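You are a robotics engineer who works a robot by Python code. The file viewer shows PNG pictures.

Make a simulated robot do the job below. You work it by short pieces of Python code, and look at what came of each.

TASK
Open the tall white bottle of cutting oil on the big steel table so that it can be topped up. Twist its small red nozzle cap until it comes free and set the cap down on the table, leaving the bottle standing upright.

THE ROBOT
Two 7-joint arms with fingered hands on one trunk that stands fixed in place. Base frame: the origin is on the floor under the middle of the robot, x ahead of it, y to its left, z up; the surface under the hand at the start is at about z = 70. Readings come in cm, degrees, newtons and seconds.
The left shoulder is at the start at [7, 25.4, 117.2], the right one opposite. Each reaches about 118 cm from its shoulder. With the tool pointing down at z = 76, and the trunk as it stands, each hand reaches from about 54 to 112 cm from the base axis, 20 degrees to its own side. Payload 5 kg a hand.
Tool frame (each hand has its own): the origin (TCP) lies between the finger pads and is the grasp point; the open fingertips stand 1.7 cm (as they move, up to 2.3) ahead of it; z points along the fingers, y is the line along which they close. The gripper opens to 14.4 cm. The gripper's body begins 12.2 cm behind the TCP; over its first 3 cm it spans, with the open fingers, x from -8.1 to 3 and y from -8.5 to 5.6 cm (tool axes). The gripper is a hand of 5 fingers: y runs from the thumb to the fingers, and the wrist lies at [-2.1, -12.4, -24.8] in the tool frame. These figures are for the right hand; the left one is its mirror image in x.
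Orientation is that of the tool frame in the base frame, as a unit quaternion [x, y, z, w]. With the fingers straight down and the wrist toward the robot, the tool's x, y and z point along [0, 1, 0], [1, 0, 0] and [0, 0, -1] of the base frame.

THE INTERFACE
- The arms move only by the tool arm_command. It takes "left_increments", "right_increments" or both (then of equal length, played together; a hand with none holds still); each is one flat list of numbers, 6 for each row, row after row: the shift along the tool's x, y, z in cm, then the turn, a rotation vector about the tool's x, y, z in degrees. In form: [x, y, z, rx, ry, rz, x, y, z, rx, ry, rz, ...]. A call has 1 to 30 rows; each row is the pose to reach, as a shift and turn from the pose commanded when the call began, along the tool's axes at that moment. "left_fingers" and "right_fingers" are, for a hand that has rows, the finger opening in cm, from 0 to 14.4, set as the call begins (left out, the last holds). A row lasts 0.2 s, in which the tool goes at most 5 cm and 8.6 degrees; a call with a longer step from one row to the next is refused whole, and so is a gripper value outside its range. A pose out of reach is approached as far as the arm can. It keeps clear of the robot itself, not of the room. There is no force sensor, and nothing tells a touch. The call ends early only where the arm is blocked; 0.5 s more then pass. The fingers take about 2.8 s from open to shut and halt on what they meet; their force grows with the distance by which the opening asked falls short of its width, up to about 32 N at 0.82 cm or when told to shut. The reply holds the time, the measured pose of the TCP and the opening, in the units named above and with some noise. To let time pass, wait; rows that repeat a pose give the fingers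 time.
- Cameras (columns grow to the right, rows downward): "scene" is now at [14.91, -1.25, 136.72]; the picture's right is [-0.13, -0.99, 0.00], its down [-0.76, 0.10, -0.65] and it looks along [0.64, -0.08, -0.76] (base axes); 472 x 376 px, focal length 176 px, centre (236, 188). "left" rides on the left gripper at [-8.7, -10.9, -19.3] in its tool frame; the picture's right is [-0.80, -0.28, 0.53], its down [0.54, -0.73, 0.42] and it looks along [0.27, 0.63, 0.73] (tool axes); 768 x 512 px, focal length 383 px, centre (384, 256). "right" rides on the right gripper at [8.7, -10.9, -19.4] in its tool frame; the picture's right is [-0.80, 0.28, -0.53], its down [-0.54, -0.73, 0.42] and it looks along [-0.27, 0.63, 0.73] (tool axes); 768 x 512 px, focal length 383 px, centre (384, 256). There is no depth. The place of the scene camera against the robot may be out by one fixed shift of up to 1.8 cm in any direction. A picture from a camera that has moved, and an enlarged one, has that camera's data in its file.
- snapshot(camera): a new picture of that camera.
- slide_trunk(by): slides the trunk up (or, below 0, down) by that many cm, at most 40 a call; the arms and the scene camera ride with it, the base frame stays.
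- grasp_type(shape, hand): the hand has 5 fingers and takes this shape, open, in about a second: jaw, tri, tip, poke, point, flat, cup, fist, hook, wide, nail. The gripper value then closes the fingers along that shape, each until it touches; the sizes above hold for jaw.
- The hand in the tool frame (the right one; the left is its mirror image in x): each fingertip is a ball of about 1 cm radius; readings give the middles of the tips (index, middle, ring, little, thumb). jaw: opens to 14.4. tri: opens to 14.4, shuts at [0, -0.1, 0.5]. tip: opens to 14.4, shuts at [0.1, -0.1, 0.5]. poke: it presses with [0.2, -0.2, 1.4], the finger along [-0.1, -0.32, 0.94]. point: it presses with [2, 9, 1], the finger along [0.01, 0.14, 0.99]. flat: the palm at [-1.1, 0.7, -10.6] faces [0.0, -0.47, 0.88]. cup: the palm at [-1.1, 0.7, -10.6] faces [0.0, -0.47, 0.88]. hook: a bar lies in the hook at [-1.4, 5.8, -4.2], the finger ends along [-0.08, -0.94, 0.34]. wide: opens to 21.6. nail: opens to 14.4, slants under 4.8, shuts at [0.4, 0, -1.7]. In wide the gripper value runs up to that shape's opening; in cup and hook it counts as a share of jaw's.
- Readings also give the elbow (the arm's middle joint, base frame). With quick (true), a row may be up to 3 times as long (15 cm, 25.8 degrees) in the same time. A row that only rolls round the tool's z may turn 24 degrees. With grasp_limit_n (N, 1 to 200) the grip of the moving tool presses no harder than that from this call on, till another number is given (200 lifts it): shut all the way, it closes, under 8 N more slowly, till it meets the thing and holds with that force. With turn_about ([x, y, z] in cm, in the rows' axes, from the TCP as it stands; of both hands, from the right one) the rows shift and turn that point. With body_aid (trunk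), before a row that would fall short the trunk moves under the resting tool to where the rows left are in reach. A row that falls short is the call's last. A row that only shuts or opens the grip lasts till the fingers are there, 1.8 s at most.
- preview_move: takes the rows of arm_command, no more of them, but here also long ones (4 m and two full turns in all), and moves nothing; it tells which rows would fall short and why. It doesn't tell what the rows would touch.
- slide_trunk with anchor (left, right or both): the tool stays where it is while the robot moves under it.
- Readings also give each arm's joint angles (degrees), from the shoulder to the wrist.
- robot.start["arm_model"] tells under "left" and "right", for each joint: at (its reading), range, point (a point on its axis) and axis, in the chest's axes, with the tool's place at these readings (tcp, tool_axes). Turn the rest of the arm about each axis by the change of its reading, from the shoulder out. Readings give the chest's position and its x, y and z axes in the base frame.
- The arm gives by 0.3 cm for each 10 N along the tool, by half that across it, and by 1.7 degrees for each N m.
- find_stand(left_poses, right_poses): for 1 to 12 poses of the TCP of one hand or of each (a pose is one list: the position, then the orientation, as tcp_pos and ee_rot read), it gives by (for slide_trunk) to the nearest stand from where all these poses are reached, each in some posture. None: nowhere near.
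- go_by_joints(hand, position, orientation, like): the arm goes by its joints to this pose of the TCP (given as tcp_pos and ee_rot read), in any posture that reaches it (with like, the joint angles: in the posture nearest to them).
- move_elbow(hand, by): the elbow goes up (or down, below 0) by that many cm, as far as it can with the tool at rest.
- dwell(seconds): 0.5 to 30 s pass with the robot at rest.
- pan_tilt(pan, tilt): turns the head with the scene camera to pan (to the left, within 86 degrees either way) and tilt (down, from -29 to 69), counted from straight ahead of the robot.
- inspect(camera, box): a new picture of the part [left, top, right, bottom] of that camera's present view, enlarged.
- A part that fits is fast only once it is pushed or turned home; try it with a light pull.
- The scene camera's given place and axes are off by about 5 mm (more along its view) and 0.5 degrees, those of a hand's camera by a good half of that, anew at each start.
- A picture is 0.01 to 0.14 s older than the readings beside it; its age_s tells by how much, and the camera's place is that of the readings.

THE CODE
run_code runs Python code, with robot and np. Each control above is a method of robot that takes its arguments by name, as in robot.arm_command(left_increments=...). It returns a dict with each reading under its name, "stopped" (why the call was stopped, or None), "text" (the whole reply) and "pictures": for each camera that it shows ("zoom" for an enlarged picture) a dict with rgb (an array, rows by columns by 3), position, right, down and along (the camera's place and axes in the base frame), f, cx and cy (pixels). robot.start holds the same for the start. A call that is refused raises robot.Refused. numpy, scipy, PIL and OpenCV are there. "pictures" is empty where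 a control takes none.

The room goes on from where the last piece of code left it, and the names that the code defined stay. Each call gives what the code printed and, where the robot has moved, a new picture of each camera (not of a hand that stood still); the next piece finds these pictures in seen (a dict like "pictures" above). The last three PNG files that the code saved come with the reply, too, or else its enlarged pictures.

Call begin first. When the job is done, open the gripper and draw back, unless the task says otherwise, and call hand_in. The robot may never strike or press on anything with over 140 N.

Request:
begin()

```text
The code runs in /workdir/runs/start0.
time_s: 0.0
left_tcp_pos: [77.24, 27.12, 101.4]
left_ee_rot: [0.707, 0.707, 0.0, -0.001]
left_opening: 14.38
left_shape: jaw
left_fingertips: [[-0.82, 8.05, 0.54], [1.54, 8.26, 0.63], [3.93, 8.29, 0.0], [6.04, 7.93, -2.6], [0.03, -8.37, 0.25]]
left_joint angles: [48.8, 19.1, -10.5, 109.0, 23.0, -115.6, 17.4]
left_elbow: [42.92, 40.2, 90.34]
right_tcp_pos: [77.66, -30.41, 106.0]
right_ee_rot: [0.707, 0.707, -0.001, 0.0]
right_opening: 14.37
right_shape: jaw
right_fingertips: [[0.99, 8.1, 0.5], [-1.55, 8.19, 0.6], [-3.9, 8.32, -0.08], [-6.1, 7.95, -2.61], [0.04, -8.32, 0.26]]
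right_joint angles: [76.1, 51.9, -53.2, 106.5, -119.6, 91.5, -135.8]
right_elbow: [37.67, -60.49, 111.65]
trunk travel left (down, up): [-26.9, 67.1]
chest position: [0.66, 0.02, 117.05]
chest axes: [[1.0, 0.0, -0.0061], [0.0, 1.0, 0.0007], [0.0061, -0.0007, 1.0]]
head pan, tilt: [-7.3, 49.4]
at 0 s; pictures: scene, right, left
```

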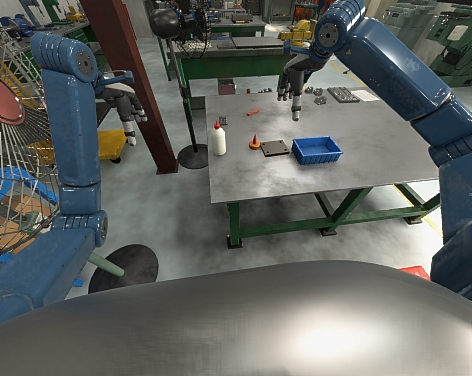

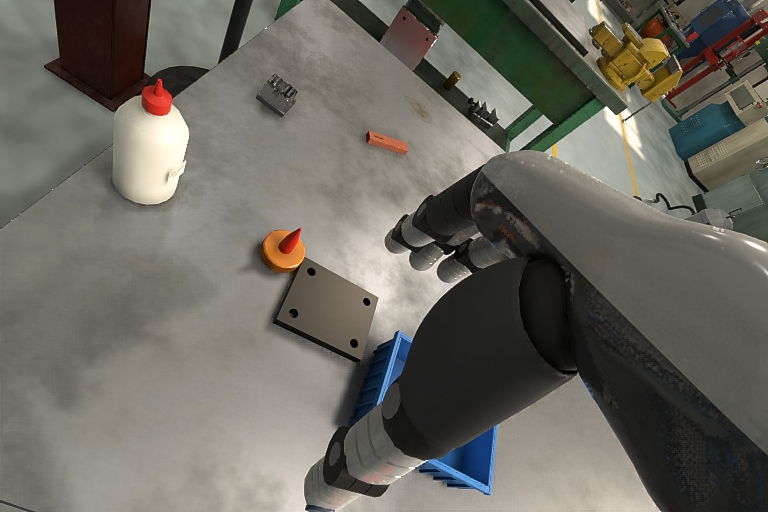

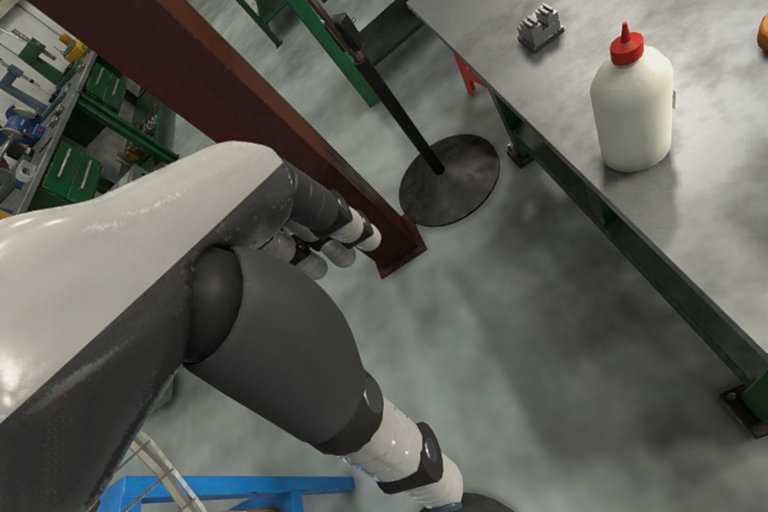

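```python
import json
print(robot.start.keys())
print(json.dumps(robot.start['arm_model']))
for k,p in robot.start['pictures'].items():
    print(k,{a:b for a,b in p.items() if a!='rgb'})
from PIL import Image
z1=robot.inspect(camera='scene',box=[180,100,300,190])
z2=robot.inspect(camera='right',box=[70,60,250,220])
z3=robot.inspect(camera='left',box=[540,10,720,180])
for z in (z1,z2,z3):
    print(z['text'], {a:b for a,b in z['pictures']['zoom'].items() if a!='rgb'}, z['pictures']['zoom']['rgb'].shape)
```

```text
dict_keys(['stopped', 'text', 'time_s', 'left_tcp_pos', 'left_ee_rot', 'left_opening', 'left_shape', 'left_fingertips', 'left_joint angles', 'left_elbow', 'right_tcp_pos', 'right_ee_rot', 'right_opening', 'right_shape', 'right_fingertips', 'right_joint angles', 'right_elbow', 'trunk travel left (down, up)', 'chest position', 'chest axes', 'head pan, tilt', 'pictures', 'arm_model'])
{"left": {"at": [48.81, 19.1, -10.53, 109.01, 22.95, -115.6, 17.41], "range": [[-66.0, 170.0], [-23.0, 147.0], [-147.0, 147.0], [2.0, 144.0], [-164.0, 164.0], [-115.0, 115.0], [-172.0, 172.0]], "point": [[6.29, 17.25, 0.07], [6.29, 25.45, 0.07], [16.33, 30.04, -8.61], [42.17, 40.14, -26.39], [51.11, 37.31, -15.64], [63.38, 29.4, 9.86], [66.73, 29.39, 5.5]], "axis": [[0.0, -1.0, 0.0007], [0.6539, 0.0005, 0.7566], [-0.7149, -0.3268, 0.6181], [0.1239, -0.9293, -0.348], [-0.4177, 0.2693, -0.8678], [-0.2369, -0.9543, -0.1821], [-0.6105, 0.0004, 0.792]], "slides": [false, false, false, false, false, false, false], "tcp": [76.08, 27.25, -14.83], "tool_axes": [[0.0, 1.0, -0.0006], [0.9999, 0.0, 0.011], [0.011, -0.0006, -0.9999]]}, "right": {"at": [76.06, 51.89, -53.21, 106.53, -119.64, 91.47, -135.75], "range": [[-66.0, 170.0], [-23.0, 147.0], [-147.0, 147.0], [2.0, 144.0], [-164.0, 164.0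], [-115.0, 115.0], [-172.0, 172.0]], "point": [[6.29, -17.09, 0.09], [6.29, -25.29, 0.1], [14.71, -36.34, -1.93], [37.01, -60.38, -5.14], [47.41, -52.89, 1.13], [63.61, -32.38, 14.55], [66.96, -32.39, 10.19]], "axis": [[0.0, -1.0, 0.0007], [-0.235, -0.0007, -0.972], [0.5999, -0.7869, -0.1445], [-0.2699, -0.3691, 0.8894], [0.5513, 0.698, 0.457], [-0.5527, 0.7158, -0.4267], [0.6106, -0.0006, -0.7919]], "slides": [false, false, false, false, false, false, false], "tcp": [76.31, -30.27, -10.14], "tool_axes": [[-0.0002, 1.0, -0.0009], [0.9999, 0.0002, 0.0111], [0.0111, -0.0009, -0.9999]]}}
scene {'position': array([ 14.91,  -1.25, 136.72]), 'right': array([-1.264e-01, -9.920e-01,  1.000e-04]), 'down': array([-0.7574,  0.0964, -0.6458]), 'along': array([ 0.6406, -0.0817, -0.7635]), 'f': 176.3, 'cx': 236.0, 'cy': 188.0, 'age_s': 0.026}
right {'position': array([ 66.77, -21.81, 125.53]), 'right': array([ 0.2858, -0.796 ,  0.5337]), 'down': array([-0.7257, -0.5434, -0.4219]), 'along': array([ 0.6258, -0.2667, -0.733 ]), 'f': 382.9, 'cx': 384.0, 'cy': 256.0, 'age_s': 0.049}
left {'position': array([ 66.57,  18.52, 120.78]), 'right': array([-0.2836, -0.7962, -0.5345]), 'down': array([-0.7269,  0.5421, -0.4217]), 'along': array([ 0.6254,  0.2689, -0.7325]), 'f': 382.9, 'cx': 384.0, 'cy': 256.0, 'age_s': 0.034}
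3.93 times; it has an f, cx and cy of its own {'position': array([ 14.91,  -1.25, 136.72]), 'right': array([-1.264e-01, -9.920e-01,  1.000e-04]), 'down': array([-0.7574,  0.0964, -0.6458]), 'along': array([ 0.6406, -0.0817, -0.7635]), 'f': 693.5, 'cx': 220.3, 'cy': 357.1, 'age_s': 0.026} (376, 472, 3)
3.20 times; it has an f, cx and cy of its own {'position': array([ 66.77, -21.81, 125.53]), 'right': array([ 0.2858, -0.796 ,  0.5337]), 'down': array([-0.7257, -0.5434, -0.4219]), 'along': array([ 0.6258, -0.2667, -0.733 ]), 'f': 1225.2, 'cx': 1100.8, 'cy': 627.2, 'age_s': 0.049} (512, 768, 3)
3.01 times; it has an f, cx and cy of its own {'position': array([ 66.57,  18.52, 120.78]), 'right': array([-0.2836, -0.7962, -0.5345]), 'down': array([-0.7269,  0.5421, -0.4217]), 'along': array([ 0.6254,  0.2689, -0.7325]), 'f': 1153.1, 'cx': -356.9, 'cy': 740.9, 'age_s': 0.034} (512, 768, 3)
at 0 s; pictures: 002_zoom.png, 003_zoom.png, 004_zoom.png
```

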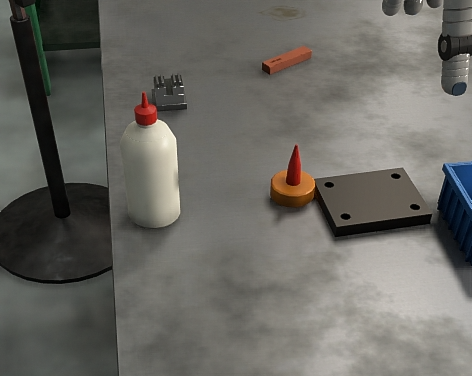

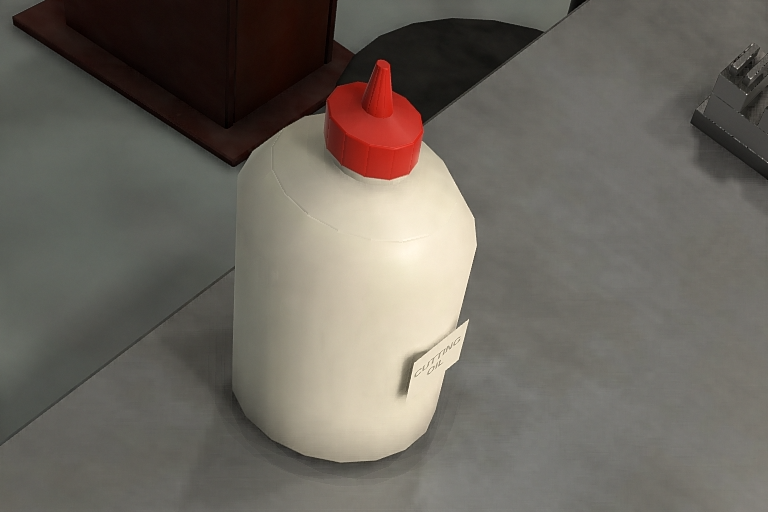

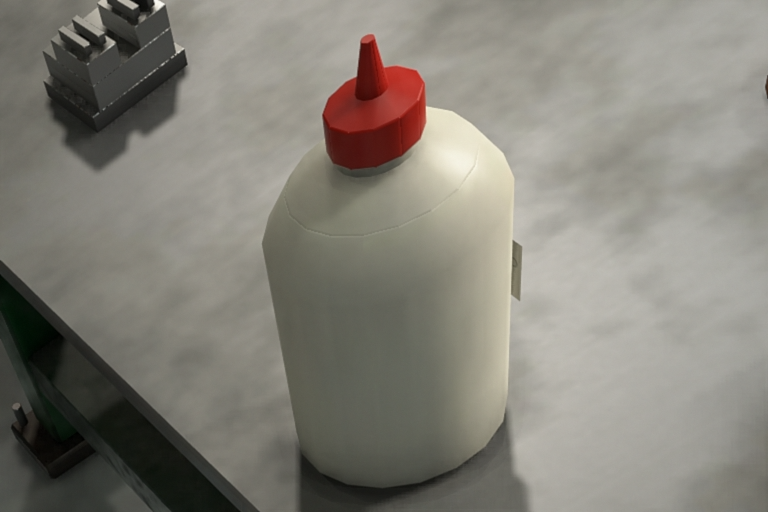

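```python
from scipy.spatial.transform import Rotation as R
def ray(p,u,v):
    d=p['along']+p['right']*(u-p['cx'])/p['f']+p['down']*(v-p['cy'])/p['f']
    return np.array(p['position']),d/np.linalg.norm(d)
def tri(*obs):
    A=np.zeros((3,3));b=np.zeros(3);rs=[]
    for p,u,v in obs:
        o,d=ray(p,u,v);M=np.eye(3)-np.outer(d,d);A+=M;b+=M@o;rs.append((o,M))
    x=np.linalg.solve(A,b)
    return x.round(2),[round(float(np.linalg.norm(M@(x-o))),2) for o,M in rs]
def proj(p,X):
    d=np.array(X)-p['position'];z=d@p['along']
    return np.stack([p['cx']+p['f']*(d@p['right'])/z,p['cy']+p['f']*(d@p['down'])/z],-1)
def onz(p,u,v,z):
    o,d=ray(p,u,v);return (o+d*(z-o[2])/d[2]).round(2)
S0=z1['pictures']['zoom'];R0=z2['pictures']['zoom'];L0=z3['pictures']['zoom']
print('tip',tri((R0,383,63),(L0,368,38)),tri((R0,383,63),(L0,368,38),(S0,144,93)))
print('nozzle base',tri((R0,377,108),(L0,372,90)))
print('label corner',tri((R0,468,320),(L0,521,245)))
st=robot.start['pictures']
print('orange tip',tri((st['right'],299,229),(S0,296,145)))
for u,v in [(340,462),(233,390),(430,420)]: print(onz(R0,u,v,70))
for u,v in [(380,487),(302,450),(503,415)]: print(onz(L0,u,v,70))
for u,v in [(211,202),(206,97),(369,186),(440,178)]: print(onz(st['scene'],u,v,70))
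```

```text
tip (array([100.26,  -2.85,  89.82]), [0.18, 0.18]) (array([100.23,  -2.57,  89.86]), [0.36, 0.28, 0.48])
nozzle base (array([100.28,  -2.86,  87.73]), [0.21, 0.21])
label corner (array([100.13,  -7.28,  78.06]), [1.09, 1.09])
orange tip (array([101.79, -24.13,  79.12]), [0.67, 0.67])
[96.87 -5.23 70.  ]
[97.19 -0.11 70.  ]
[101.24  -6.61  70.  ]
[ 9.784e+01 -7.000e-02  7.000e+01]
[101.82   0.92  70.  ]
[97.65 -5.47 70.  ]
[63.91  4.21 70.  ]
[178.24   4.54  70.  ]
[ 63.78 -74.59  70.  ]
[  64.24 -114.63   70.  ]
at 0 s; pictures: none, as the robot has not moved
```

```python
import cv2
def circ(c,r,z,n=60):
    t=np.linspace(0,2*np.pi,n);return np.stack([c[0]+r*np.cos(t),c[1]+r*np.sin(t),np.full(n,z)],1)
def overlay(p,curves,name=None,scale=1):
    im=np.ascontiguousarray(p['rgb']).copy()
    if scale!=1: im=cv2.resize(im,None,fx=scale,fy=scale,interpolation=cv2.INTER_CUBIC)
    for c in curves:
        uv=proj(p,c)*scale
        cv2.polylines(im,[(uv*16).astype(np.int32)],False,(0,255,0),1,cv2.LINE_AA,4)
    if name: Image.fromarray(im).save(name)
    return im
def axis_pt(p,u,v,c):
    # closest approach of the ray to the vertical axis at c: signed distance and z
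    o,d=ray(p,u,v);h=d[:2];t=(np.array(c[:2])-o[:2])@h/(h@h);X=o+t*d
    return round(float(np.cross(h/np.linalg.norm(h),X[:2]-c[:2])),2),round(float(X[2]),2)
c=np.array([100.27,-2.85])
for u,v in [(233,385),(236,200),(476,245),(436,400),(325,130),(423,130),(419,160)]: print('R',u,v,axis_pt(R0,u,v,c))
for u,v in [(263,243),(299,440),(514,185),(508,390),(323,118),(425,90),(426,120)]: print('L',u,v,axis_pt(L0,u,v,c))
cur=[circ(c,3.9,70),circ(c,3.9,81.5),circ(c,1.6,85.5),circ(c,1.6,87.2)]
overlay(R0,cur,'a.png');overlay(L0,cur,'b.png');overlay(S0,cur,'c.png',2)
```

```text
R 233 385 (4.03, 69.04)
R 236 200 (4.08, 81.28)
R 476 245 (-3.96, 82.15)
R 436 400 (-3.88, 70.83)
R 325 130 (1.52, 85.73)
R 423 130 (-1.45, 87.11)
R 419 160 (-1.49, 85.57)
L 263 243 (4.05, 82.97)
L 299 440 (4.11, 70.42)
L 514 185 (-3.87, 82.41)
L 508 390 (-3.83, 71.08)
L 323 118 (1.58, 87.54)
L 425 90 (-1.39, 87.34)
L 426 120 (-1.38, 86.1)
at 0 s; pictures: a.png, b.png, c.png
```

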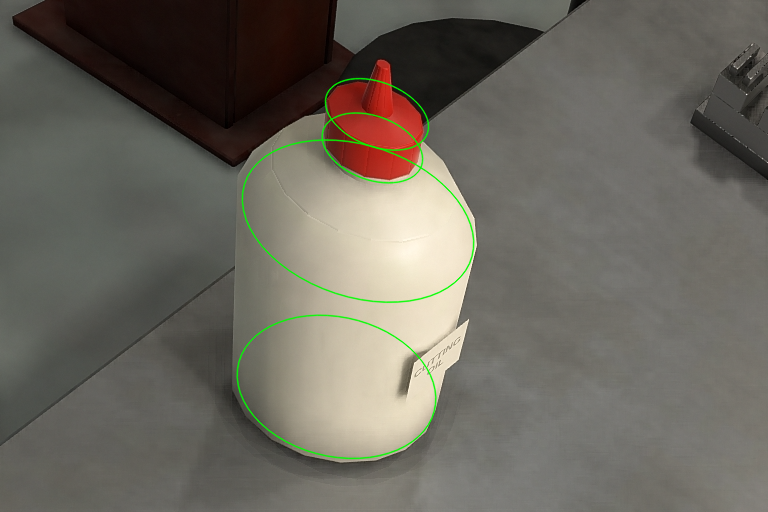

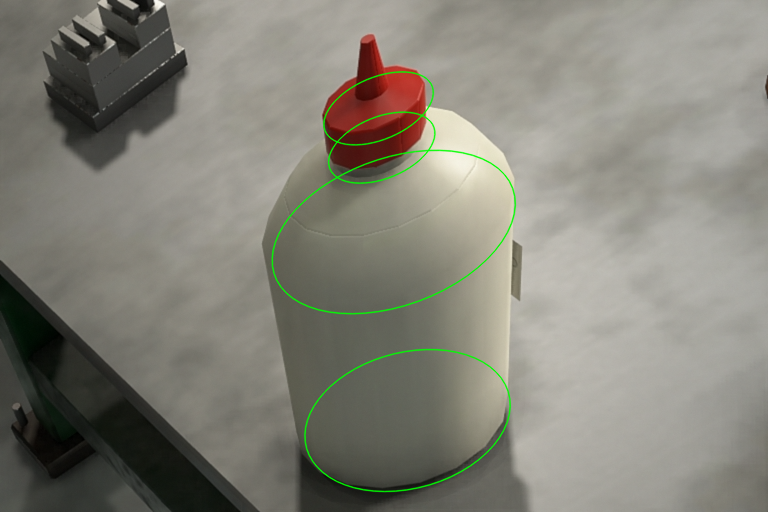

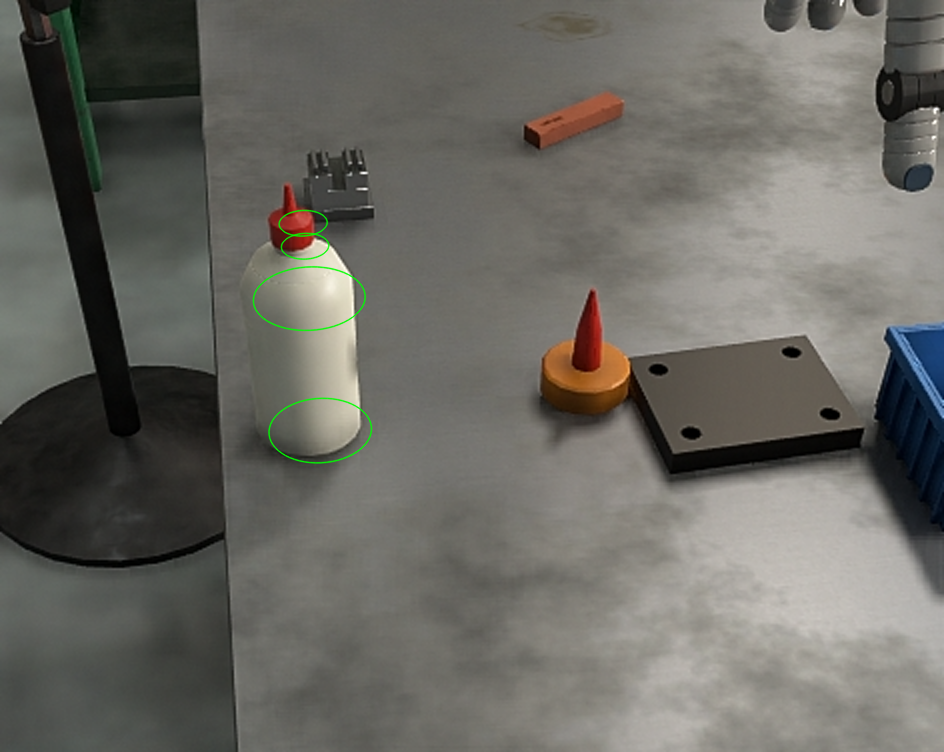

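```python
r=robot.pan_tilt(pan=50,tilt=35)
p=robot.snapshot(camera='scene')['pictures']['scene']
Image.fromarray(p['rgb']).resize((944,752),Image.BICUBIC).save('a.png'); PL=p
print({a:b for a,b in p.items() if a!='rgb'})
r=robot.pan_tilt(pan=-50,tilt=35)
p=robot.snapshot(camera='scene')['pictures']['scene']
Image.fromarray(p['rgb']).resize((944,752),Image.BICUBIC).save('b.png')
r=robot.pan_tilt(pan=0,tilt=35)
print(r['text'])
```

```text
{'position': array([ 12.61,   8.01, 139.22]), 'right': array([ 0.767 , -0.6416, -0.0051]), 'down': array([-0.3736, -0.4403, -0.8164]), 'along': array([ 0.5216,  0.6281, -0.5774]), 'f': 176.3, 'cx': 236.0, 'cy': 188.0, 'age_s': 0.028}
time_s: 5.4
left_tcp_pos: [77.25, 27.14, 101.4]
left_ee_rot: [0.707, 0.707, 0.0, -0.001]
left_opening: 14.38
left_shape: jaw
left_fingertips: [[-0.82, 8.05, 0.54], [1.54, 8.26, 0.63], [3.93, 8.29, 0.0], [6.04, 7.93, -2.6], [0.03, -8.37, 0.25]]
left_joint angles: [48.9, 19.1, -10.6, 109.0, 23.0, -115.6, 17.4]
left_elbow: [42.76, 40.17, 90.48]
right_tcp_pos: [77.63, -30.43, 106.01]
right_ee_rot: [0.707, 0.707, 0.0, -0.001]
right_opening: 14.37
right_shape: jaw
right_fingertips: [[0.99, 8.1, 0.5], [-1.55, 8.19, 0.6], [-3.9, 8.32, -0.08], [-6.1, 7.95, -2.61], [0.04, -8.32, 0.26]]
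right_joint angles: [76.1, 51.9, -53.2, 106.5, -119.6, 91.5, -135.8]
right_elbow: [37.67, -60.49, 111.65]
trunk travel left (down, up): [-26.9, 67.1]
chest position: [0.66, 0.02, 117.05]
chest axes: [[1.0, 0.0, -0.006], [0.0, 1.0, 0.0007], [0.006, -0.0007, 1.0]]
head pan, tilt: [-0.1, 35.1]
at 5 s; pictures: scene, a.png, b.png
```

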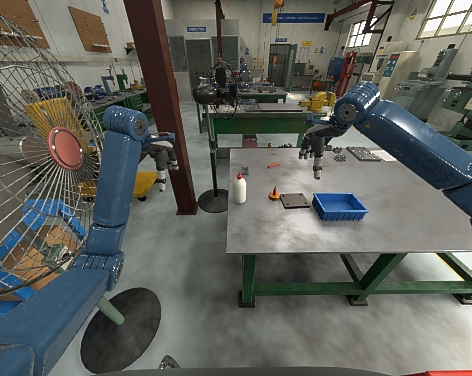

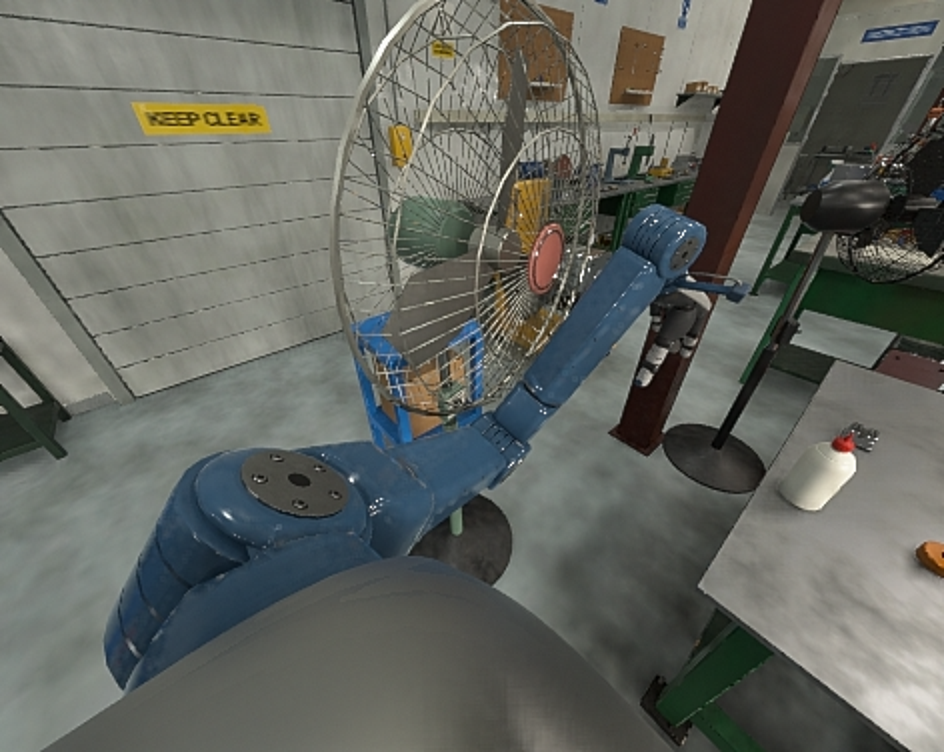

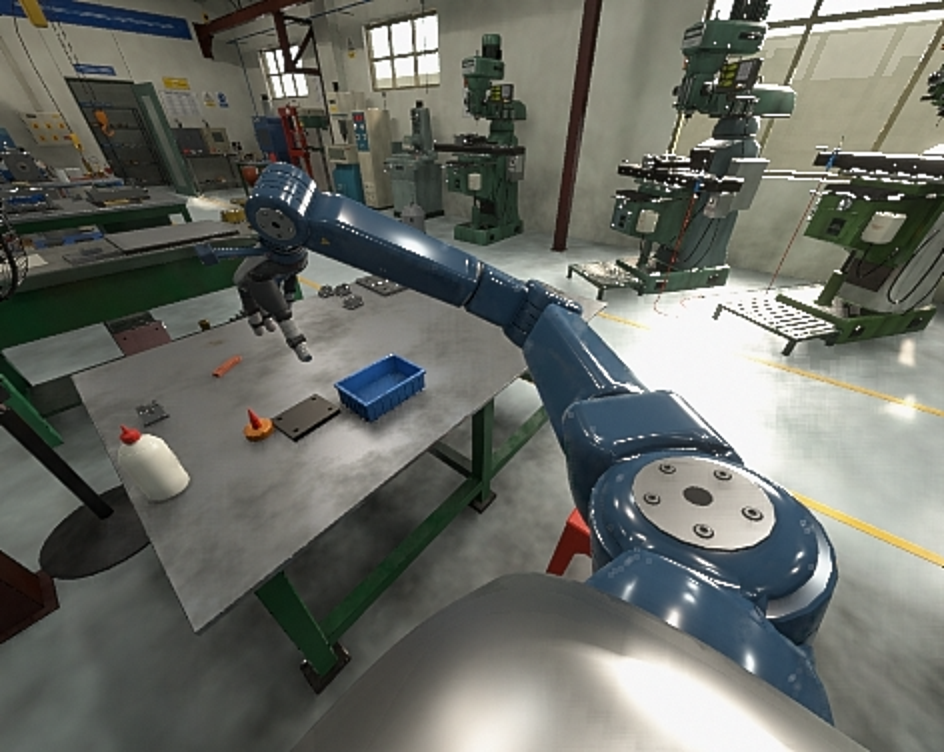

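```python
print('fan hub',tri((PL,273.5,130),(seen['scene'],66,148)),tri((PL,273.5,130),(seen['scene'],66,148),(st['scene'],5,103)))
state=dict(r)
AM=robot.start['arm_model']
def fk(hand,q,chest=None,full=False):
    m=AM[hand];T=np.eye(4);pts=[]
    for i in range(7):
        a=np.array(m['axis'][i],float);a/=np.linalg.norm(a);p=np.array(m['point'][i])
        pts.append(T[:3,:3]@p+T[:3,3])
        Rm=R.from_rotvec(a*np.radians(q[i]-m['at'][i])).as_matrix()
        M=np.eye(4);M[:3,:3]=Rm;M[:3,3]=p-Rm@p;T=T@M
    C=np.array(state['chest axes']).T;o=np.array(state['chest position'] if chest is None else chest)
    pos=C@(T[:3,:3]@np.array(m['tcp'])+T[:3,3])+o
    Rt=C@T[:3,:3]@np.array(m['tool_axes']).T
    if full: return pos,Rt,np.array([C@p+o for p in pts])
    return pos,Rt
for h in('left','right'):
    print(fk(h,state[h+'_joint angles'],full=True))
from scipy.optimize import least_squares
def ik(hand,pos,Rm,q0,w=0.002,chest=None):
    lo,hi=np.array(AM[hand]['range']).T
    q0=np.clip(q0,lo+.1,hi-.1)
    def f(q):
        p,Rt=fk(hand,q,chest)
        return np.r_[p-pos,30*R.from_matrix(Rt@Rm.T).as_rotvec(),w*(q-q0)]
    s=least_squares(f,q0,bounds=(lo,hi))
    return s.x,np.linalg.norm(s.fun[:6])
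def Rside(az,pitch=0):
    a=np.radians(az);t=np.radians(pitch)
    z=np.array([np.cos(a)*np.cos(t),np.sin(a)*np.cos(t),-np.sin(t)]);y=np.array([-np.sin(a),np.cos(a),0]);x=np.cross(y,z)
    return np.stack([x,y,z],1)
def Rdown(az):
    a=np.radians(az);y=np.array([np.cos(a),np.sin(a),0]);z=np.array([0,0,-1.]);return np.stack([np.cross(y,z),y,z],1)
np.set_printoptions(precision=2,suppress=True,linewidth=150)
B=np.array([100.3,-2.75])
for az in(-30,-45,-60,-75):
    q,e=ik('left',np.r_[B,78.8],Rside(az),np.array(state['left_joint angles']))
    print(az,q,round(e,2),fk('left',q,full=True)[2][[3,5]].ravel())
q=np.array(state['right_joint angles'])
for az in(-60,-45,-30,-15,0,15,30,45,60,75,90):
    q1,e=ik('right',np.r_[B,87],Rdown(az),q)
    print(az,q1,round(e,2),fk('right',q1,full=True)[2][[3,5]].ravel())
```

```text
fan hub (array([ 65.24,  49.49, 118.96]), [0.06, 0.06]) (array([ 67.82,  51.75, 117.39]), [0.61, 0.56, 1.07])
(array([ 76.66513893,  27.22531099, 101.85813788]), array([[ 1.58835141e-03,  9.99960561e-01,  5.77408938e-03],
       [ 9.99998922e-01, -1.60299446e-03,  6.76790984e-04],
       [ 6.86096216e-04,  5.77300156e-03, -9.99962029e-01]]), array([[  6.95042   ,  17.269951  , 117.094335  ],
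       [  6.95041098,  25.469951  , 117.10007505],
       [ 16.95204274,  30.066027  , 108.37874784],
       [ 42.71401192,  40.17449056,  90.48971937],
       [ 51.70573231,  37.32160699, 101.19076269],
       [ 64.09753832,  29.36352906, 126.6173849 ],
       [ 67.42475057,  29.35384828, 122.23984416]]))
(array([ 76.90706371, -30.27427083, 106.47391973]), array([[-3.34090795e-04,  9.99967665e-01,  4.88046010e-03],
       [ 1.00000052e+00,  3.21996195e-04, -4.30550821e-04],
       [-4.29880127e-04,  4.88049917e-03, -9.99968256e-01]]), array([[  6.95054   , -17.070063  , 117.090297  ],
       [  6.95059703, -25.27007   , 117.09455702],
       [ 15.3580008 , -36.32016082, 115.01263542],
       [ 37.63684593, -60.36205557, 111.6691171 ],
       [ 48.07542536, -52.88460198, 117.89016635],
       [ 64.36093496, -32.39745176, 131.24190064],
       [ 67.68380671, -32.40497661, 126.86106001]]))
-30 [ 28.26 -14.94 -12.33  61.4  -89.58 -24.77 172.  ] 0.58 [31.3  12.67 79.06 72.42 -0.94 77.36]
-45 [ 27.99 -17.18   1.78  62.47  40.94  -2.    33.1 ] 0.0 [31.06 11.75 79.23 73.95  6.02 76.67]
-60 [ 36.7    6.51 -33.55  58.46  53.93   2.29  60.07] 0.01 [37.23 28.85 81.39 77.12 12.54 76.68]
-75 [ 42.36 -17.    30.22  46.65  65.47 -47.2  -11.04] 0.0 [39.71 13.47 85.69 81.86 18.01 76.66]
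-60 [  85.18  -16.44  -74.79    9.07 -144.14   84.55  -92.45] 0.78 [ 50.8   -8.78 114.33  91.28   6.54 111.8 ]
-45 [  81.51   -4.88  -72.72   32.43 -146.23   86.21  -98.87] 0.0 [ 52.94 -17.95 111.29  90.     4.53 111.82]
-30 [  79.16    1.88  -71.04   44.4  -145.67   82.01 -109.2 ] 0.0 [ 53.21 -23.48 109.4   88.47   1.62 111.83]
-15 [  77.56    6.44  -69.34   50.73 -142.72   75.8  -122.06] 0.0 [ 52.99 -27.25 108.21  87.74  -1.59 111.83]
0 [  76.44    9.49  -67.41   53.29 -137.2    69.28 -137.52] 0.0 [ 52.66 -29.79 107.46  87.87  -4.88 111.83]
15 [  75.7    10.96  -64.89   52.47 -129.16   64.01 -156.15] 0.0 [ 52.43 -31.04 107.04  88.85  -8.03 111.83]
30 [  89.28   13.52  -97.2    49.2   -90.73   47.03 -172.  ] 0.28 [ 53.26 -32.82 116.07  90.3  -10.71 111.79]
45 [  93.15   17.73 -105.37   60.56  -90.05   39.09 -172.  ] 5.7 [ 52.54 -36.3  118.67  86.7  -10.72 111.02]
60 [  98.97   18.95 -116.73   69.16  -90.03   28.62 -172.  ] 11.14 [ 51.92 -37.5  122.59  83.31 -10.5  109.72]
75 [ 107.64   15.78 -134.82   76.11  -90.02   11.08 -172.  ] 16.12 [ 51.26 -35.6  128.59  80.24 -11.29 107.4 ]
90 [  91.15    0.67 -147.     15.59 -164.    -70.3   -95.34] 7.23 [ 53.82 -23.9  115.09  96.56 -19.92 109.06]
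at 5 s; pictures: none, as the robot has not moved
```

```python
from scipy.spatial.transform import Slerp
cmd={h:(np.array(state[h+'_tcp_pos'],float),R.from_quat(state[h+'_ee_rot']).as_matrix()) for h in('left','right')}
def meas(h): return np.array(state[h+'_tcp_pos'],float),R.from_quat(state[h+'_ee_rot']).as_matrix()
def upd(r):
    state.update({k:v for k,v in r.items() if k not in('pictures',)});return r
def show(h):
    p,Rm=meas(h)
    print(h,'tcp',p,'y',Rm[:,1].round(3),'z',Rm[:,2].round(3),'open',state[h+'_opening'],'elbow',state[h+'_elbow'],'q',state[h+'_joint angles'],'stopped',state['stopped'],'t',state['time_s'])
def mkrows(h,pos,Rm,step=3.0,rstep=6.0,n=None,start=None):
    p0,R0_=cmd[h] if start is None else start
    dp=R0_.T@(np.array(pos)-p0);rv=np.degrees(R.from_matrix(R0_.T@Rm).as_rotvec())
    if n is None: n=max(1,int(np.ceil(max(np.linalg.norm(dp)/step,np.linalg.norm(rv)/rstep))))
    return [float(v) for i in range(1,n+1) for v in np.r_[dp*i/n,rv*i/n]],n
def goto(h,pos,Rm=None,step=3.0,rstep=6.0,fingers=None,verbose=True,**kw):
    if Rm is None: Rm=cmd[h][1]
    rows,n=mkrows(h,pos,Rm,step,rstep)
    assert n<=30,n
    a={h+'_increments':rows};
    if fingers is not None:a[h+'_fingers']=fingers
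    r=upd(robot.arm_command(**a,**kw))
    if r['stopped']: cmd[h]=meas(h);print('STOPPED',r['text'])
    else: cmd[h]=(np.array(pos,float),Rm)
    if verbose: show(h)
    return r
def prev(h,pos,Rm,**k):
    rows,n=mkrows(h,pos,Rm,**k);r=robot.preview_move(**{h+'_increments':rows});print(n,r['text']);return r
RL=Rside(-55);dL=RL[:,2]
W1=np.r_[B-dL[:2]*17,90]
print(W1)
r=prev('left',W1,RL)
q=np.array(state['left_joint angles']);p0,R0_=cmd['left']
sl=Slerp([0,1],R.from_matrix([R0_,RL]))
for t in np.linspace(0,1,11):
    q,e=ik('left',p0+(W1-p0)*t,sl(t).as_matrix(),q);print(q,round(e,2),fk('left',q,full=True)[2][[3,5]].ravel())
```

```text
[90.55 11.18 90.  ]
16 every row is in reach
left fingertips at the last pose, as now bent (base frame): [[97.4, 15.4, 91.0], [97.6, 15.4, 88.5], [97.3, 16.0, 86.2], [95.6, 17.9, 84.0], [83.9, 6.2, 90.1]]
[  49.02   19.01  -11.    107.86   22.82 -114.97   17.36] 0.0 [ 42.79  40.08  90.54  64.86  29.24 126.25]
[  45.65   16.31   -6.63  108.22   23.31 -110.04   21.32] 0.0 [ 41.6   38.23  88.12  64.85  30.71 123.93]
[  42.15   13.34   -2.55  108.6    23.73 -104.52   24.89] 0.0 [ 40.15  36.12  85.67  64.76  31.89 121.1 ]
[ 38.6   10.04   1.19 108.85  24.14 -98.37  28.05] 0.0 [ 38.45  33.7   83.28  64.65  32.71 117.8 ]
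[ 35.08   6.4    4.56 108.82  24.63 -91.6   30.73] 0.0 [ 36.54  30.96  81.08  64.54  33.11 114.1 ]
[ 31.73   2.41   7.57 108.36  25.34 -84.23  32.86] 0.0 [ 34.5   27.9   79.17  64.48  33.02 110.07]
[ 28.64  -1.83  10.22 107.33  26.47 -76.33  34.36] 0.0 [ 32.43  24.59  77.68  64.51  32.4  105.78]
[ 25.94  -6.21  12.53 105.58  28.27 -67.97  35.12] 0.0 [ 30.44  21.16  76.68  64.65  31.24 101.32]
[ 23.72 -10.49  14.48 103.02  31.13 -59.25  35.  ] 0.0 [28.65 17.81 76.19 64.95 29.51 96.79]
[ 22.02 -14.38  15.97  99.54  35.53 -50.23  33.79] 0.0 [27.18 14.78 76.11 65.44 27.22 92.27]
[ 20.86 -17.45  16.72  95.07  42.28 -40.92  31.11] 0.0 [26.11 12.39 76.29 66.13 24.39 87.87]
at 5 s; pictures: scene
```

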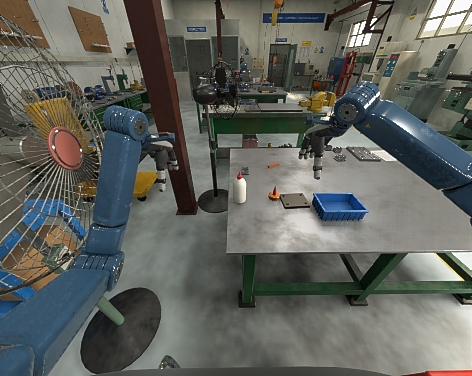

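```python
for t in (0.25,0.6,1.0):
    goto('left',p0+(W1-p0)*t,sl(t).as_matrix())
    if state['stopped'] or state['left_elbow'][1]>43: break
```

```text
left tcp [80.65 23.27 98.64] y [0.99 0.14 0.1 ] z [ 0.14 -0.36 -0.92] open 14.39 elbow [38.88, 36.05, 84.61] q [40.1, 13.0, -1.3, 109.9, 25.0, -101.4, 27.8] stopped None t 6.7
left tcp [85.22 17.63 94.57] y [0.92 0.36 0.13] z [ 0.36 -0.73 -0.58] open 14.39 elbow [30.87, 35.43, 77.93] q [27.2, 12.7, -1.1, 108.5, 32.6, -69.1, 48.6] stopped None t 9.1
left tcp [90.6  11.05 90.18] y [0.82 0.57 0.  ] z [ 0.57 -0.82  0.01] open 14.39 elbow [25.38, 32.32, 74.37] q [18.9, 9.2, -10.2, 96.3, 28.3, -23.3, 76.1] stopped None t 11.1
at 11 s; pictures: scene, left
```

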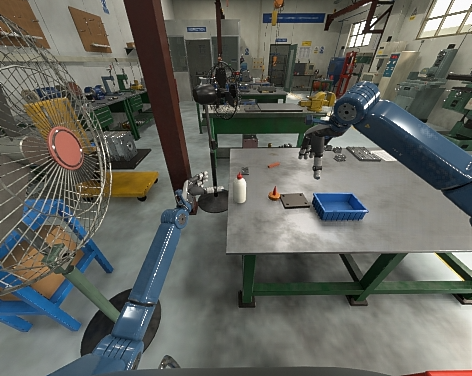

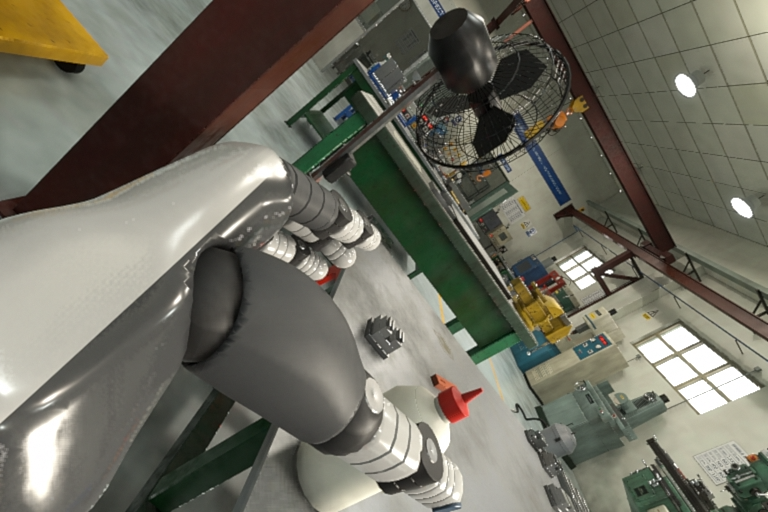

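```python
L1=robot.inspect(camera='left',box=[400,360,520,440])['pictures']['zoom']
RL=Rside(-58);dL=RL[:,2]
goto('left',np.r_[B-dL[:2]*15,78.9],RL)
L2f=robot.snapshot(camera='left')['pictures']['left']
uv=proj(L2f,np.r_[B,87]);print(uv)
L2=robot.inspect(camera='left',box=[int(uv[0]-66),int(uv[1]-44),int(uv[0]+66),int(uv[1]+44)])['pictures']['zoom']
cur=[circ(B,4,70),circ(B,4,82),circ(B,1.5,85.7),circ(B,1.5,87.3),circ(B,.2,89.85)]
overlay(L1,cur,'a.png');overlay(L2,cur,'b.png')
```

```text
left tcp [92.46  9.92 79.1 ] y [ 0.85  0.53 -0.  ] z [ 0.53 -0.85  0.01] open 14.39 elbow [27.36, 37.92, 76.62] q [22.3, 17.2, -24.2, 80.7, 41.1, -4.6, 73.3] stopped None t 12.3
[556.3  342.27]
at 12 s; pictures: scene, left, a.png, b.png
```

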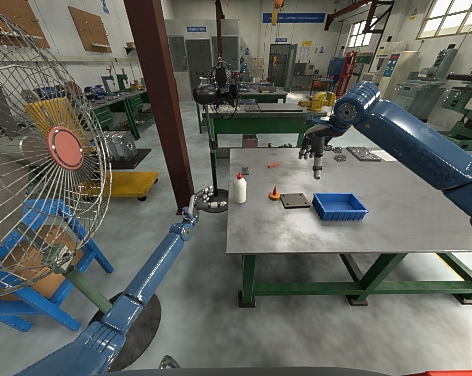

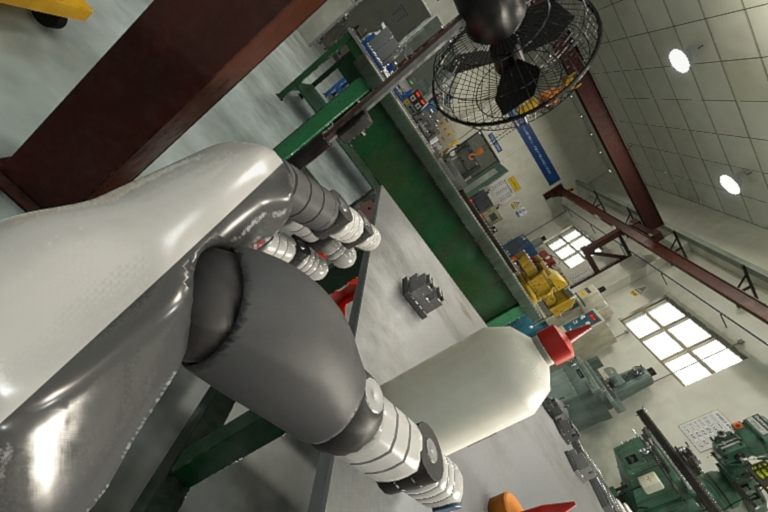

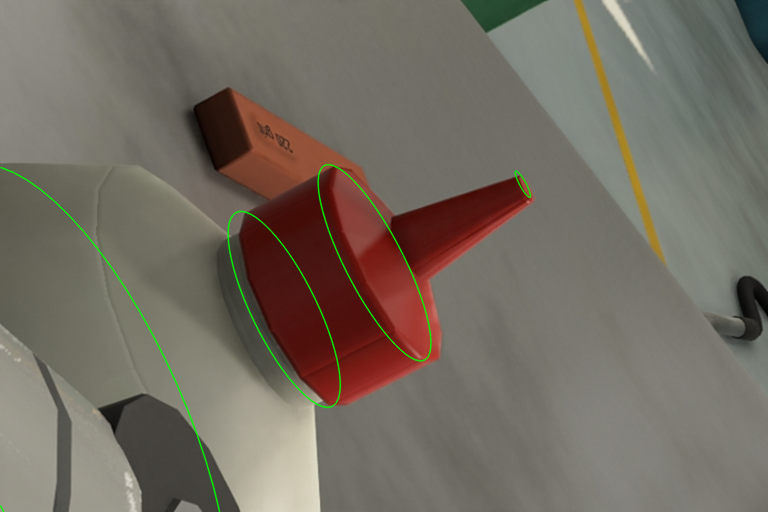

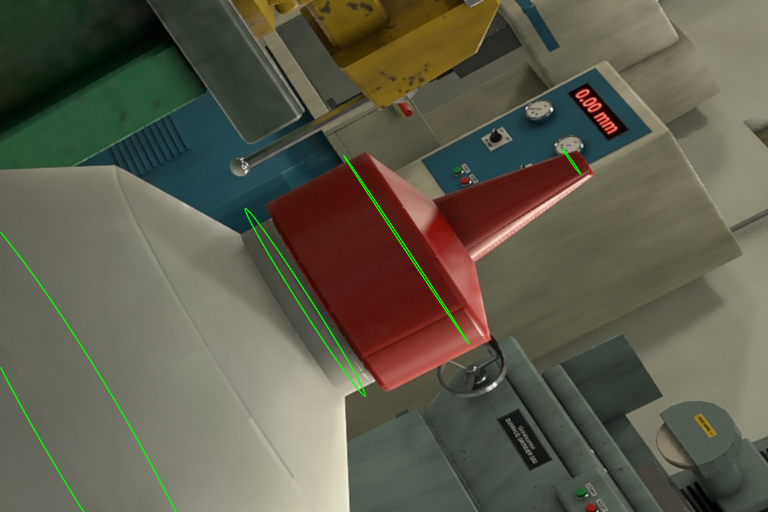

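```python
print(tri((R0,383,63),(L0,368,38),(L1,525,187),(L2,587,165)))
print(tri((L0,368,38),(L1,525,187),(L2,587,165)))
goto('left',np.r_[B-dL[:2]*6,78.7],RL,step=2)
goto('left',np.r_[B-dL[:2]*0.4,78.7],RL,step=1.2)
print(state['left_fingertips'])
robot.pan_tilt(pan=0,tilt=35)
z=robot.inspect(camera='scene',box=[195,155,275,219])
z=robot.inspect(camera='right',box=[0,20,300,220])
```

```text
(array([100.21,  -2.83,  89.9 ]), [0.22, 0.16, 0.07, 0.09])
(array([100.29,  -2.84,  89.95]), [0.08, 0.09, 0.09])
left tcp [97.14  2.57 78.7 ] y [ 0.85  0.53 -0.  ] z [ 0.53 -0.85  0.  ] open 14.39 elbow [31.92, 31.14, 77.91] q [28.6, 8.9, -25.4, 70.1, 38.8, -3.0, 70.7] stopped None t 13.8
left tcp [100.2   -2.3   78.87] y [0.85 0.53 0.  ] z [ 0.53 -0.85  0.  ] open 14.39 elbow [35.3, 26.8, 79.73] q [33.1, 3.6, -26.1, 61.9, 37.8, -0.7, 69.2] stopped None t 15.2
[[-0.82, 8.05, 0.54], [1.54, 8.26, 0.63], [3.93, 8.29, 0.0], [6.06, 7.99, -2.66], [0.03, -8.37, 0.25]]
at 16 s; pictures: scene, left, 025_zoom.png, 026_zoom.png
```

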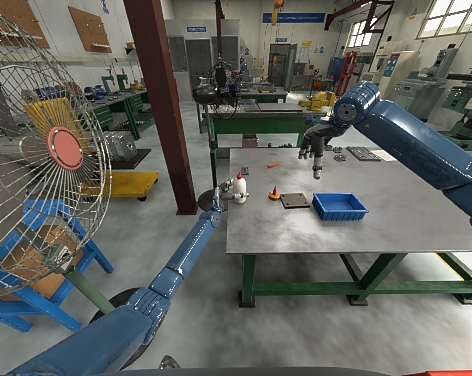

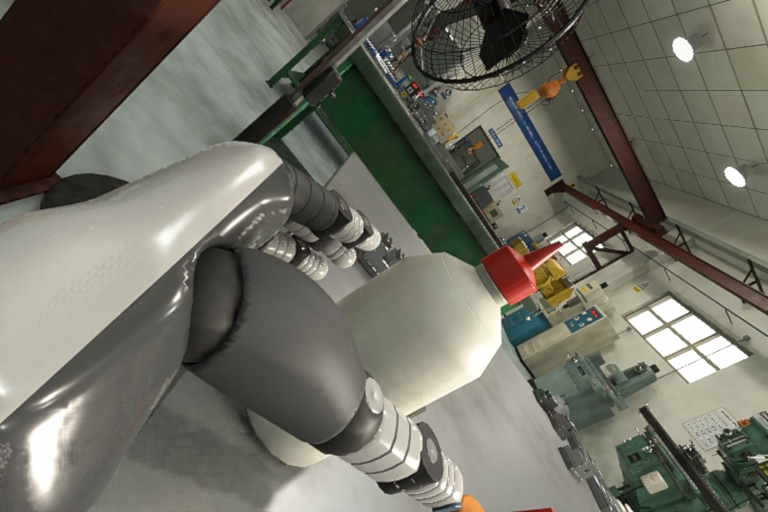

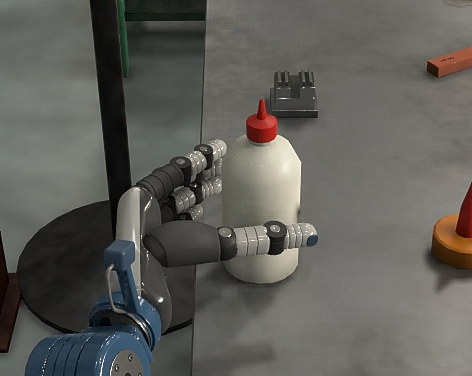

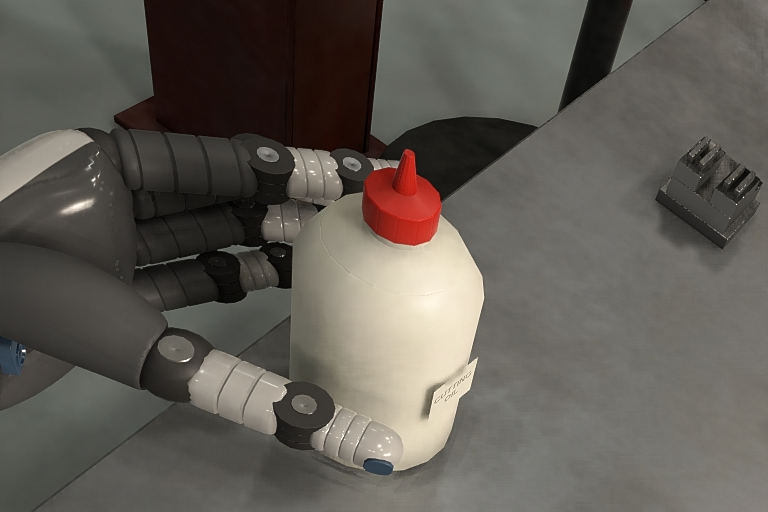

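```python
def grip(h,f,n=3,**kw):
    r=upd(robot.arm_command(**{h+'_increments':[0.0]*(6*n),h+'_fingers':f},**kw));show(h);print('  tips',state[h+'_fingertips']);return r
def zoomat(cam,X,w=132,name=None,cur=None):
    p=robot.snapshot(camera=cam)['pictures'][cam];uv=proj(p,X);H,W=p['rgb'].shape[:2];h=w*H/W
    u=np.clip(uv[0],w/2,W-w/2);v=np.clip(uv[1],h/2,H-h/2)
    z=robot.inspect(camera=cam,box=[int(u-w/2),int(v-h/2),int(u+w/2),int(v+h/2)])['pictures']['zoom']
    if name: overlay(z,cur or [],name)
    return z
grip('left',9.5)
grip('left',0,n=6,grasp_limit_n=6)
B=np.array([100.27,-2.83])
cur=[circ(B,4,70),circ(B,4,82),circ(B,1.5,86),circ(B,1.5,87.5),circ(B,.2,89.95)]
zoomat('left',np.r_[B,86.5],200,'a.png',cur);zoomat('right',np.r_[B,80],260,'b.png',cur);
```

```text
left tcp [100.19  -2.3   78.87] y [ 0.85  0.53 -0.  ] z [ 0.53 -0.85  0.  ] open 9.51 elbow [35.35, 26.6, 79.54] q [33.1, 3.5, -25.9, 62.0, 37.7, -0.8, 69.0] stopped None t 17.9
  tips [[-0.84, 5.65, 0.57], [1.56, 5.77, 0.48], [3.93, 5.86, -0.08], [5.94, 6.2, -1.76], [-0.01, -5.89, 0.42]]
left tcp [100.17  -2.31  78.87] y [ 0.85  0.53 -0.  ] z [ 0.53 -0.85  0.  ] open 7.23 elbow [35.43, 26.85, 79.57] q [33.1, 3.6, -26.0, 62.0, 37.7, -0.8, 69.0] stopped None t 20.3
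  tips [[-0.8, 4.24, 0.59], [1.67, 4.13, 0.55], [3.96, 4.12, 0.05], [6.03, 3.84, -1.73], [0.03, -5.39, 0.43]]
at 20 s; pictures: scene, left, a.png, b.png
```

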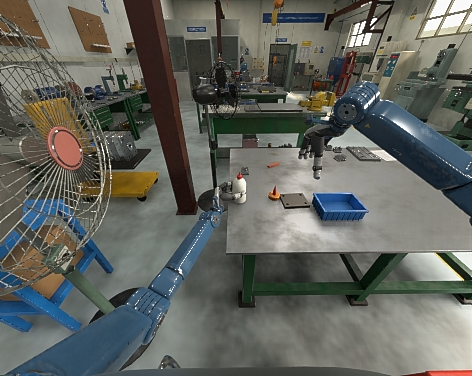

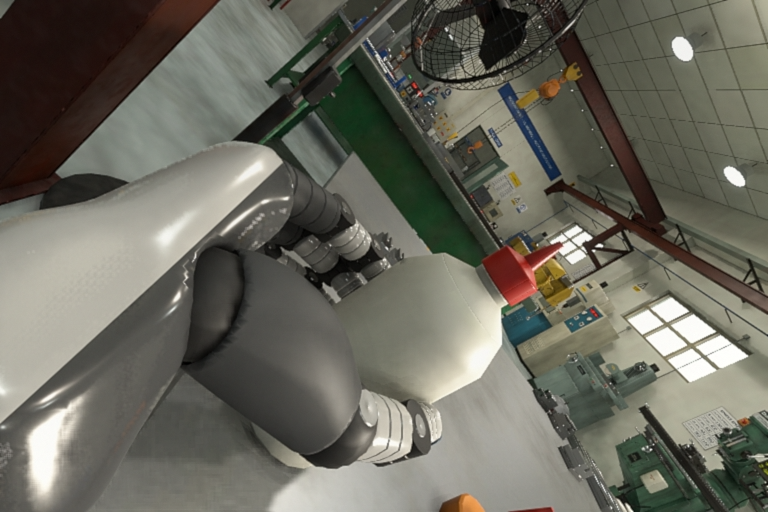

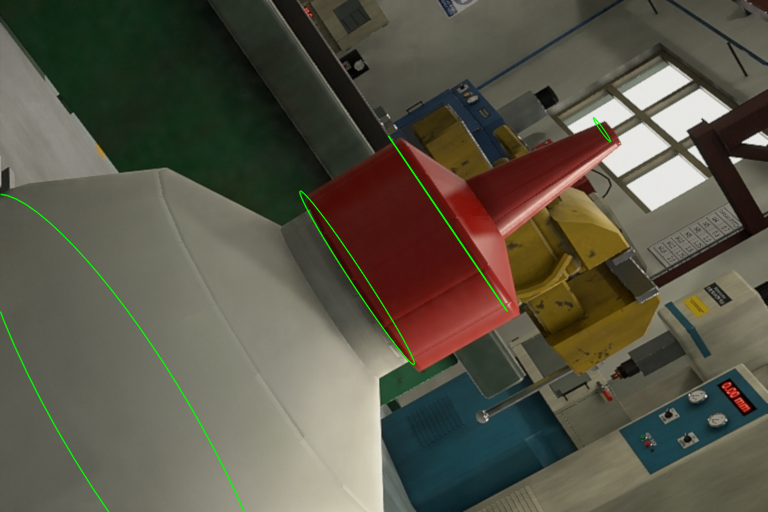

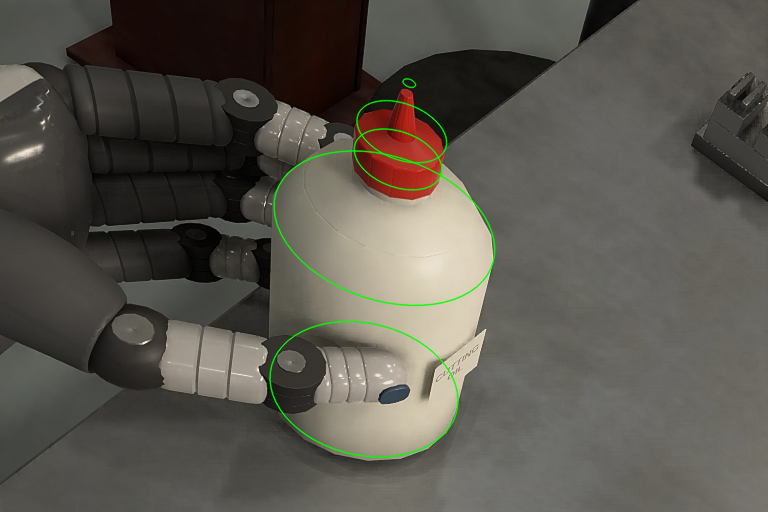

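```python
grip('left',0,n=4,grasp_limit_n=28)
Lc0=zoomat('left',np.r_[B,86.5],200,'a.png',cur)
r=upd(robot.grasp_type(shape='tri',hand='right'));show('right');print(state['right_fingertips'])
grip('right',5.5)
q=np.array(state['right_joint angles']);qf=q+np.array([0,0,0,0,180,0,180]);qf[5]*=-1
for az in(-45,-30,-15,0,15,30,45,60,75):
    q1,e=ik('right',np.r_[B,87.3],Rdown(az),qf)
    print(az,q1,round(e,2),fk('right',q1,full=True)[2][[3,5]].ravel())
```

```text
left tcp [100.18  -2.3   78.89] y [0.85 0.53 0.  ] z [ 0.53 -0.85  0.  ] open 6.74 elbow [35.43, 26.85, 79.57] q [33.1, 3.5, -26.0, 62.0, 37.6, -0.6, 69.0] stopped None t 21.3
  tips [[-0.8, 4.12, 0.63], [1.67, 4.13, 0.55], [3.96, 4.12, 0.05], [6.04, 3.76, -1.68], [-0.07, -5.14, 0.4]]
right tcp [ 77.64 -30.44 106.  ] y [ 1.  0. -0.] z [-0.  0. -1.] open 14.23 elbow [37.72, -60.15, 112.1] q [76.2, 51.8, -53.2, 106.5, -119.6, 91.6, -135.7] stopped None t 22.2
[[1.14, 8.06, 0.47], [-1.27, 8.16, 0.61], [-3.62, -1.03, -7.05], [-5.23, -1.27, -7.98], [0.04, -8.32, 0.26]]
right tcp [ 77.51 -30.33 106.17] y [ 1.  0. -0.] z [-0.  0. -1.] open 5.35 elbow [37.66, -60.36, 111.77] q [76.3, 51.8, -53.2, 106.6, -119.5, 91.8, -135.6] stopped None t 25.2
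  tips [[1.18, 3.74, 0.7], [-1.25, 3.76, 0.46], [-3.44, -1.02, -7.72], [-5.18, -1.2, -8.72], [0.03, -3.94, 0.44]]
-45 [ 81.53  -4.64 -72.76  33.21  33.79 -86.72  81.36] 0.0 [ 53.09 -18.36 111.36  89.95   4.44 112.12]
-30 [ 79.23   2.01 -71.1   44.94  34.37 -82.41  70.98] 0.0 [ 53.34 -23.81 109.51  88.42   1.53 112.12]
-15 [ 77.64   6.55 -69.41  51.21  37.32 -76.16  58.14] 0.0 [ 53.12 -27.55 108.33  87.7   -1.68 112.12]
0 [ 76.52   9.6  -67.49  53.76  42.8  -69.61  42.73] 0.0 [ 52.78 -30.08 107.58  87.83  -4.97 112.12]
15 [ 75.77  11.08 -64.98  52.97  50.79 -64.3   24.18] 0.0 [ 52.55 -31.35 107.15  88.8   -8.12 112.12]
30 [ 75.28  10.61 -61.02  48.73  60.12 -62.07   2.33] 0.0 [ 52.54 -31.08 106.97  90.56 -10.9  112.12]
45 [ 75.64   7.74 -55.22  40.27  68.47 -63.99 -21.7 ] 0.0 [ 52.87 -28.92 107.49  92.98 -13.13 112.12]
60 [ 79.3    1.19 -47.7   22.95  73.79 -68.88 -48.27] 0.01 [ 53.54 -23.86 110.78  95.88 -14.67 112.12]
75 [ 83.6   -3.32 -43.59   9.03  77.14 -73.44 -70.17] 1.8 [ 53.64 -20.36 114.5   96.66 -15.58 112.1 ]
at 25 s; pictures: scene, right, left, a.png
```

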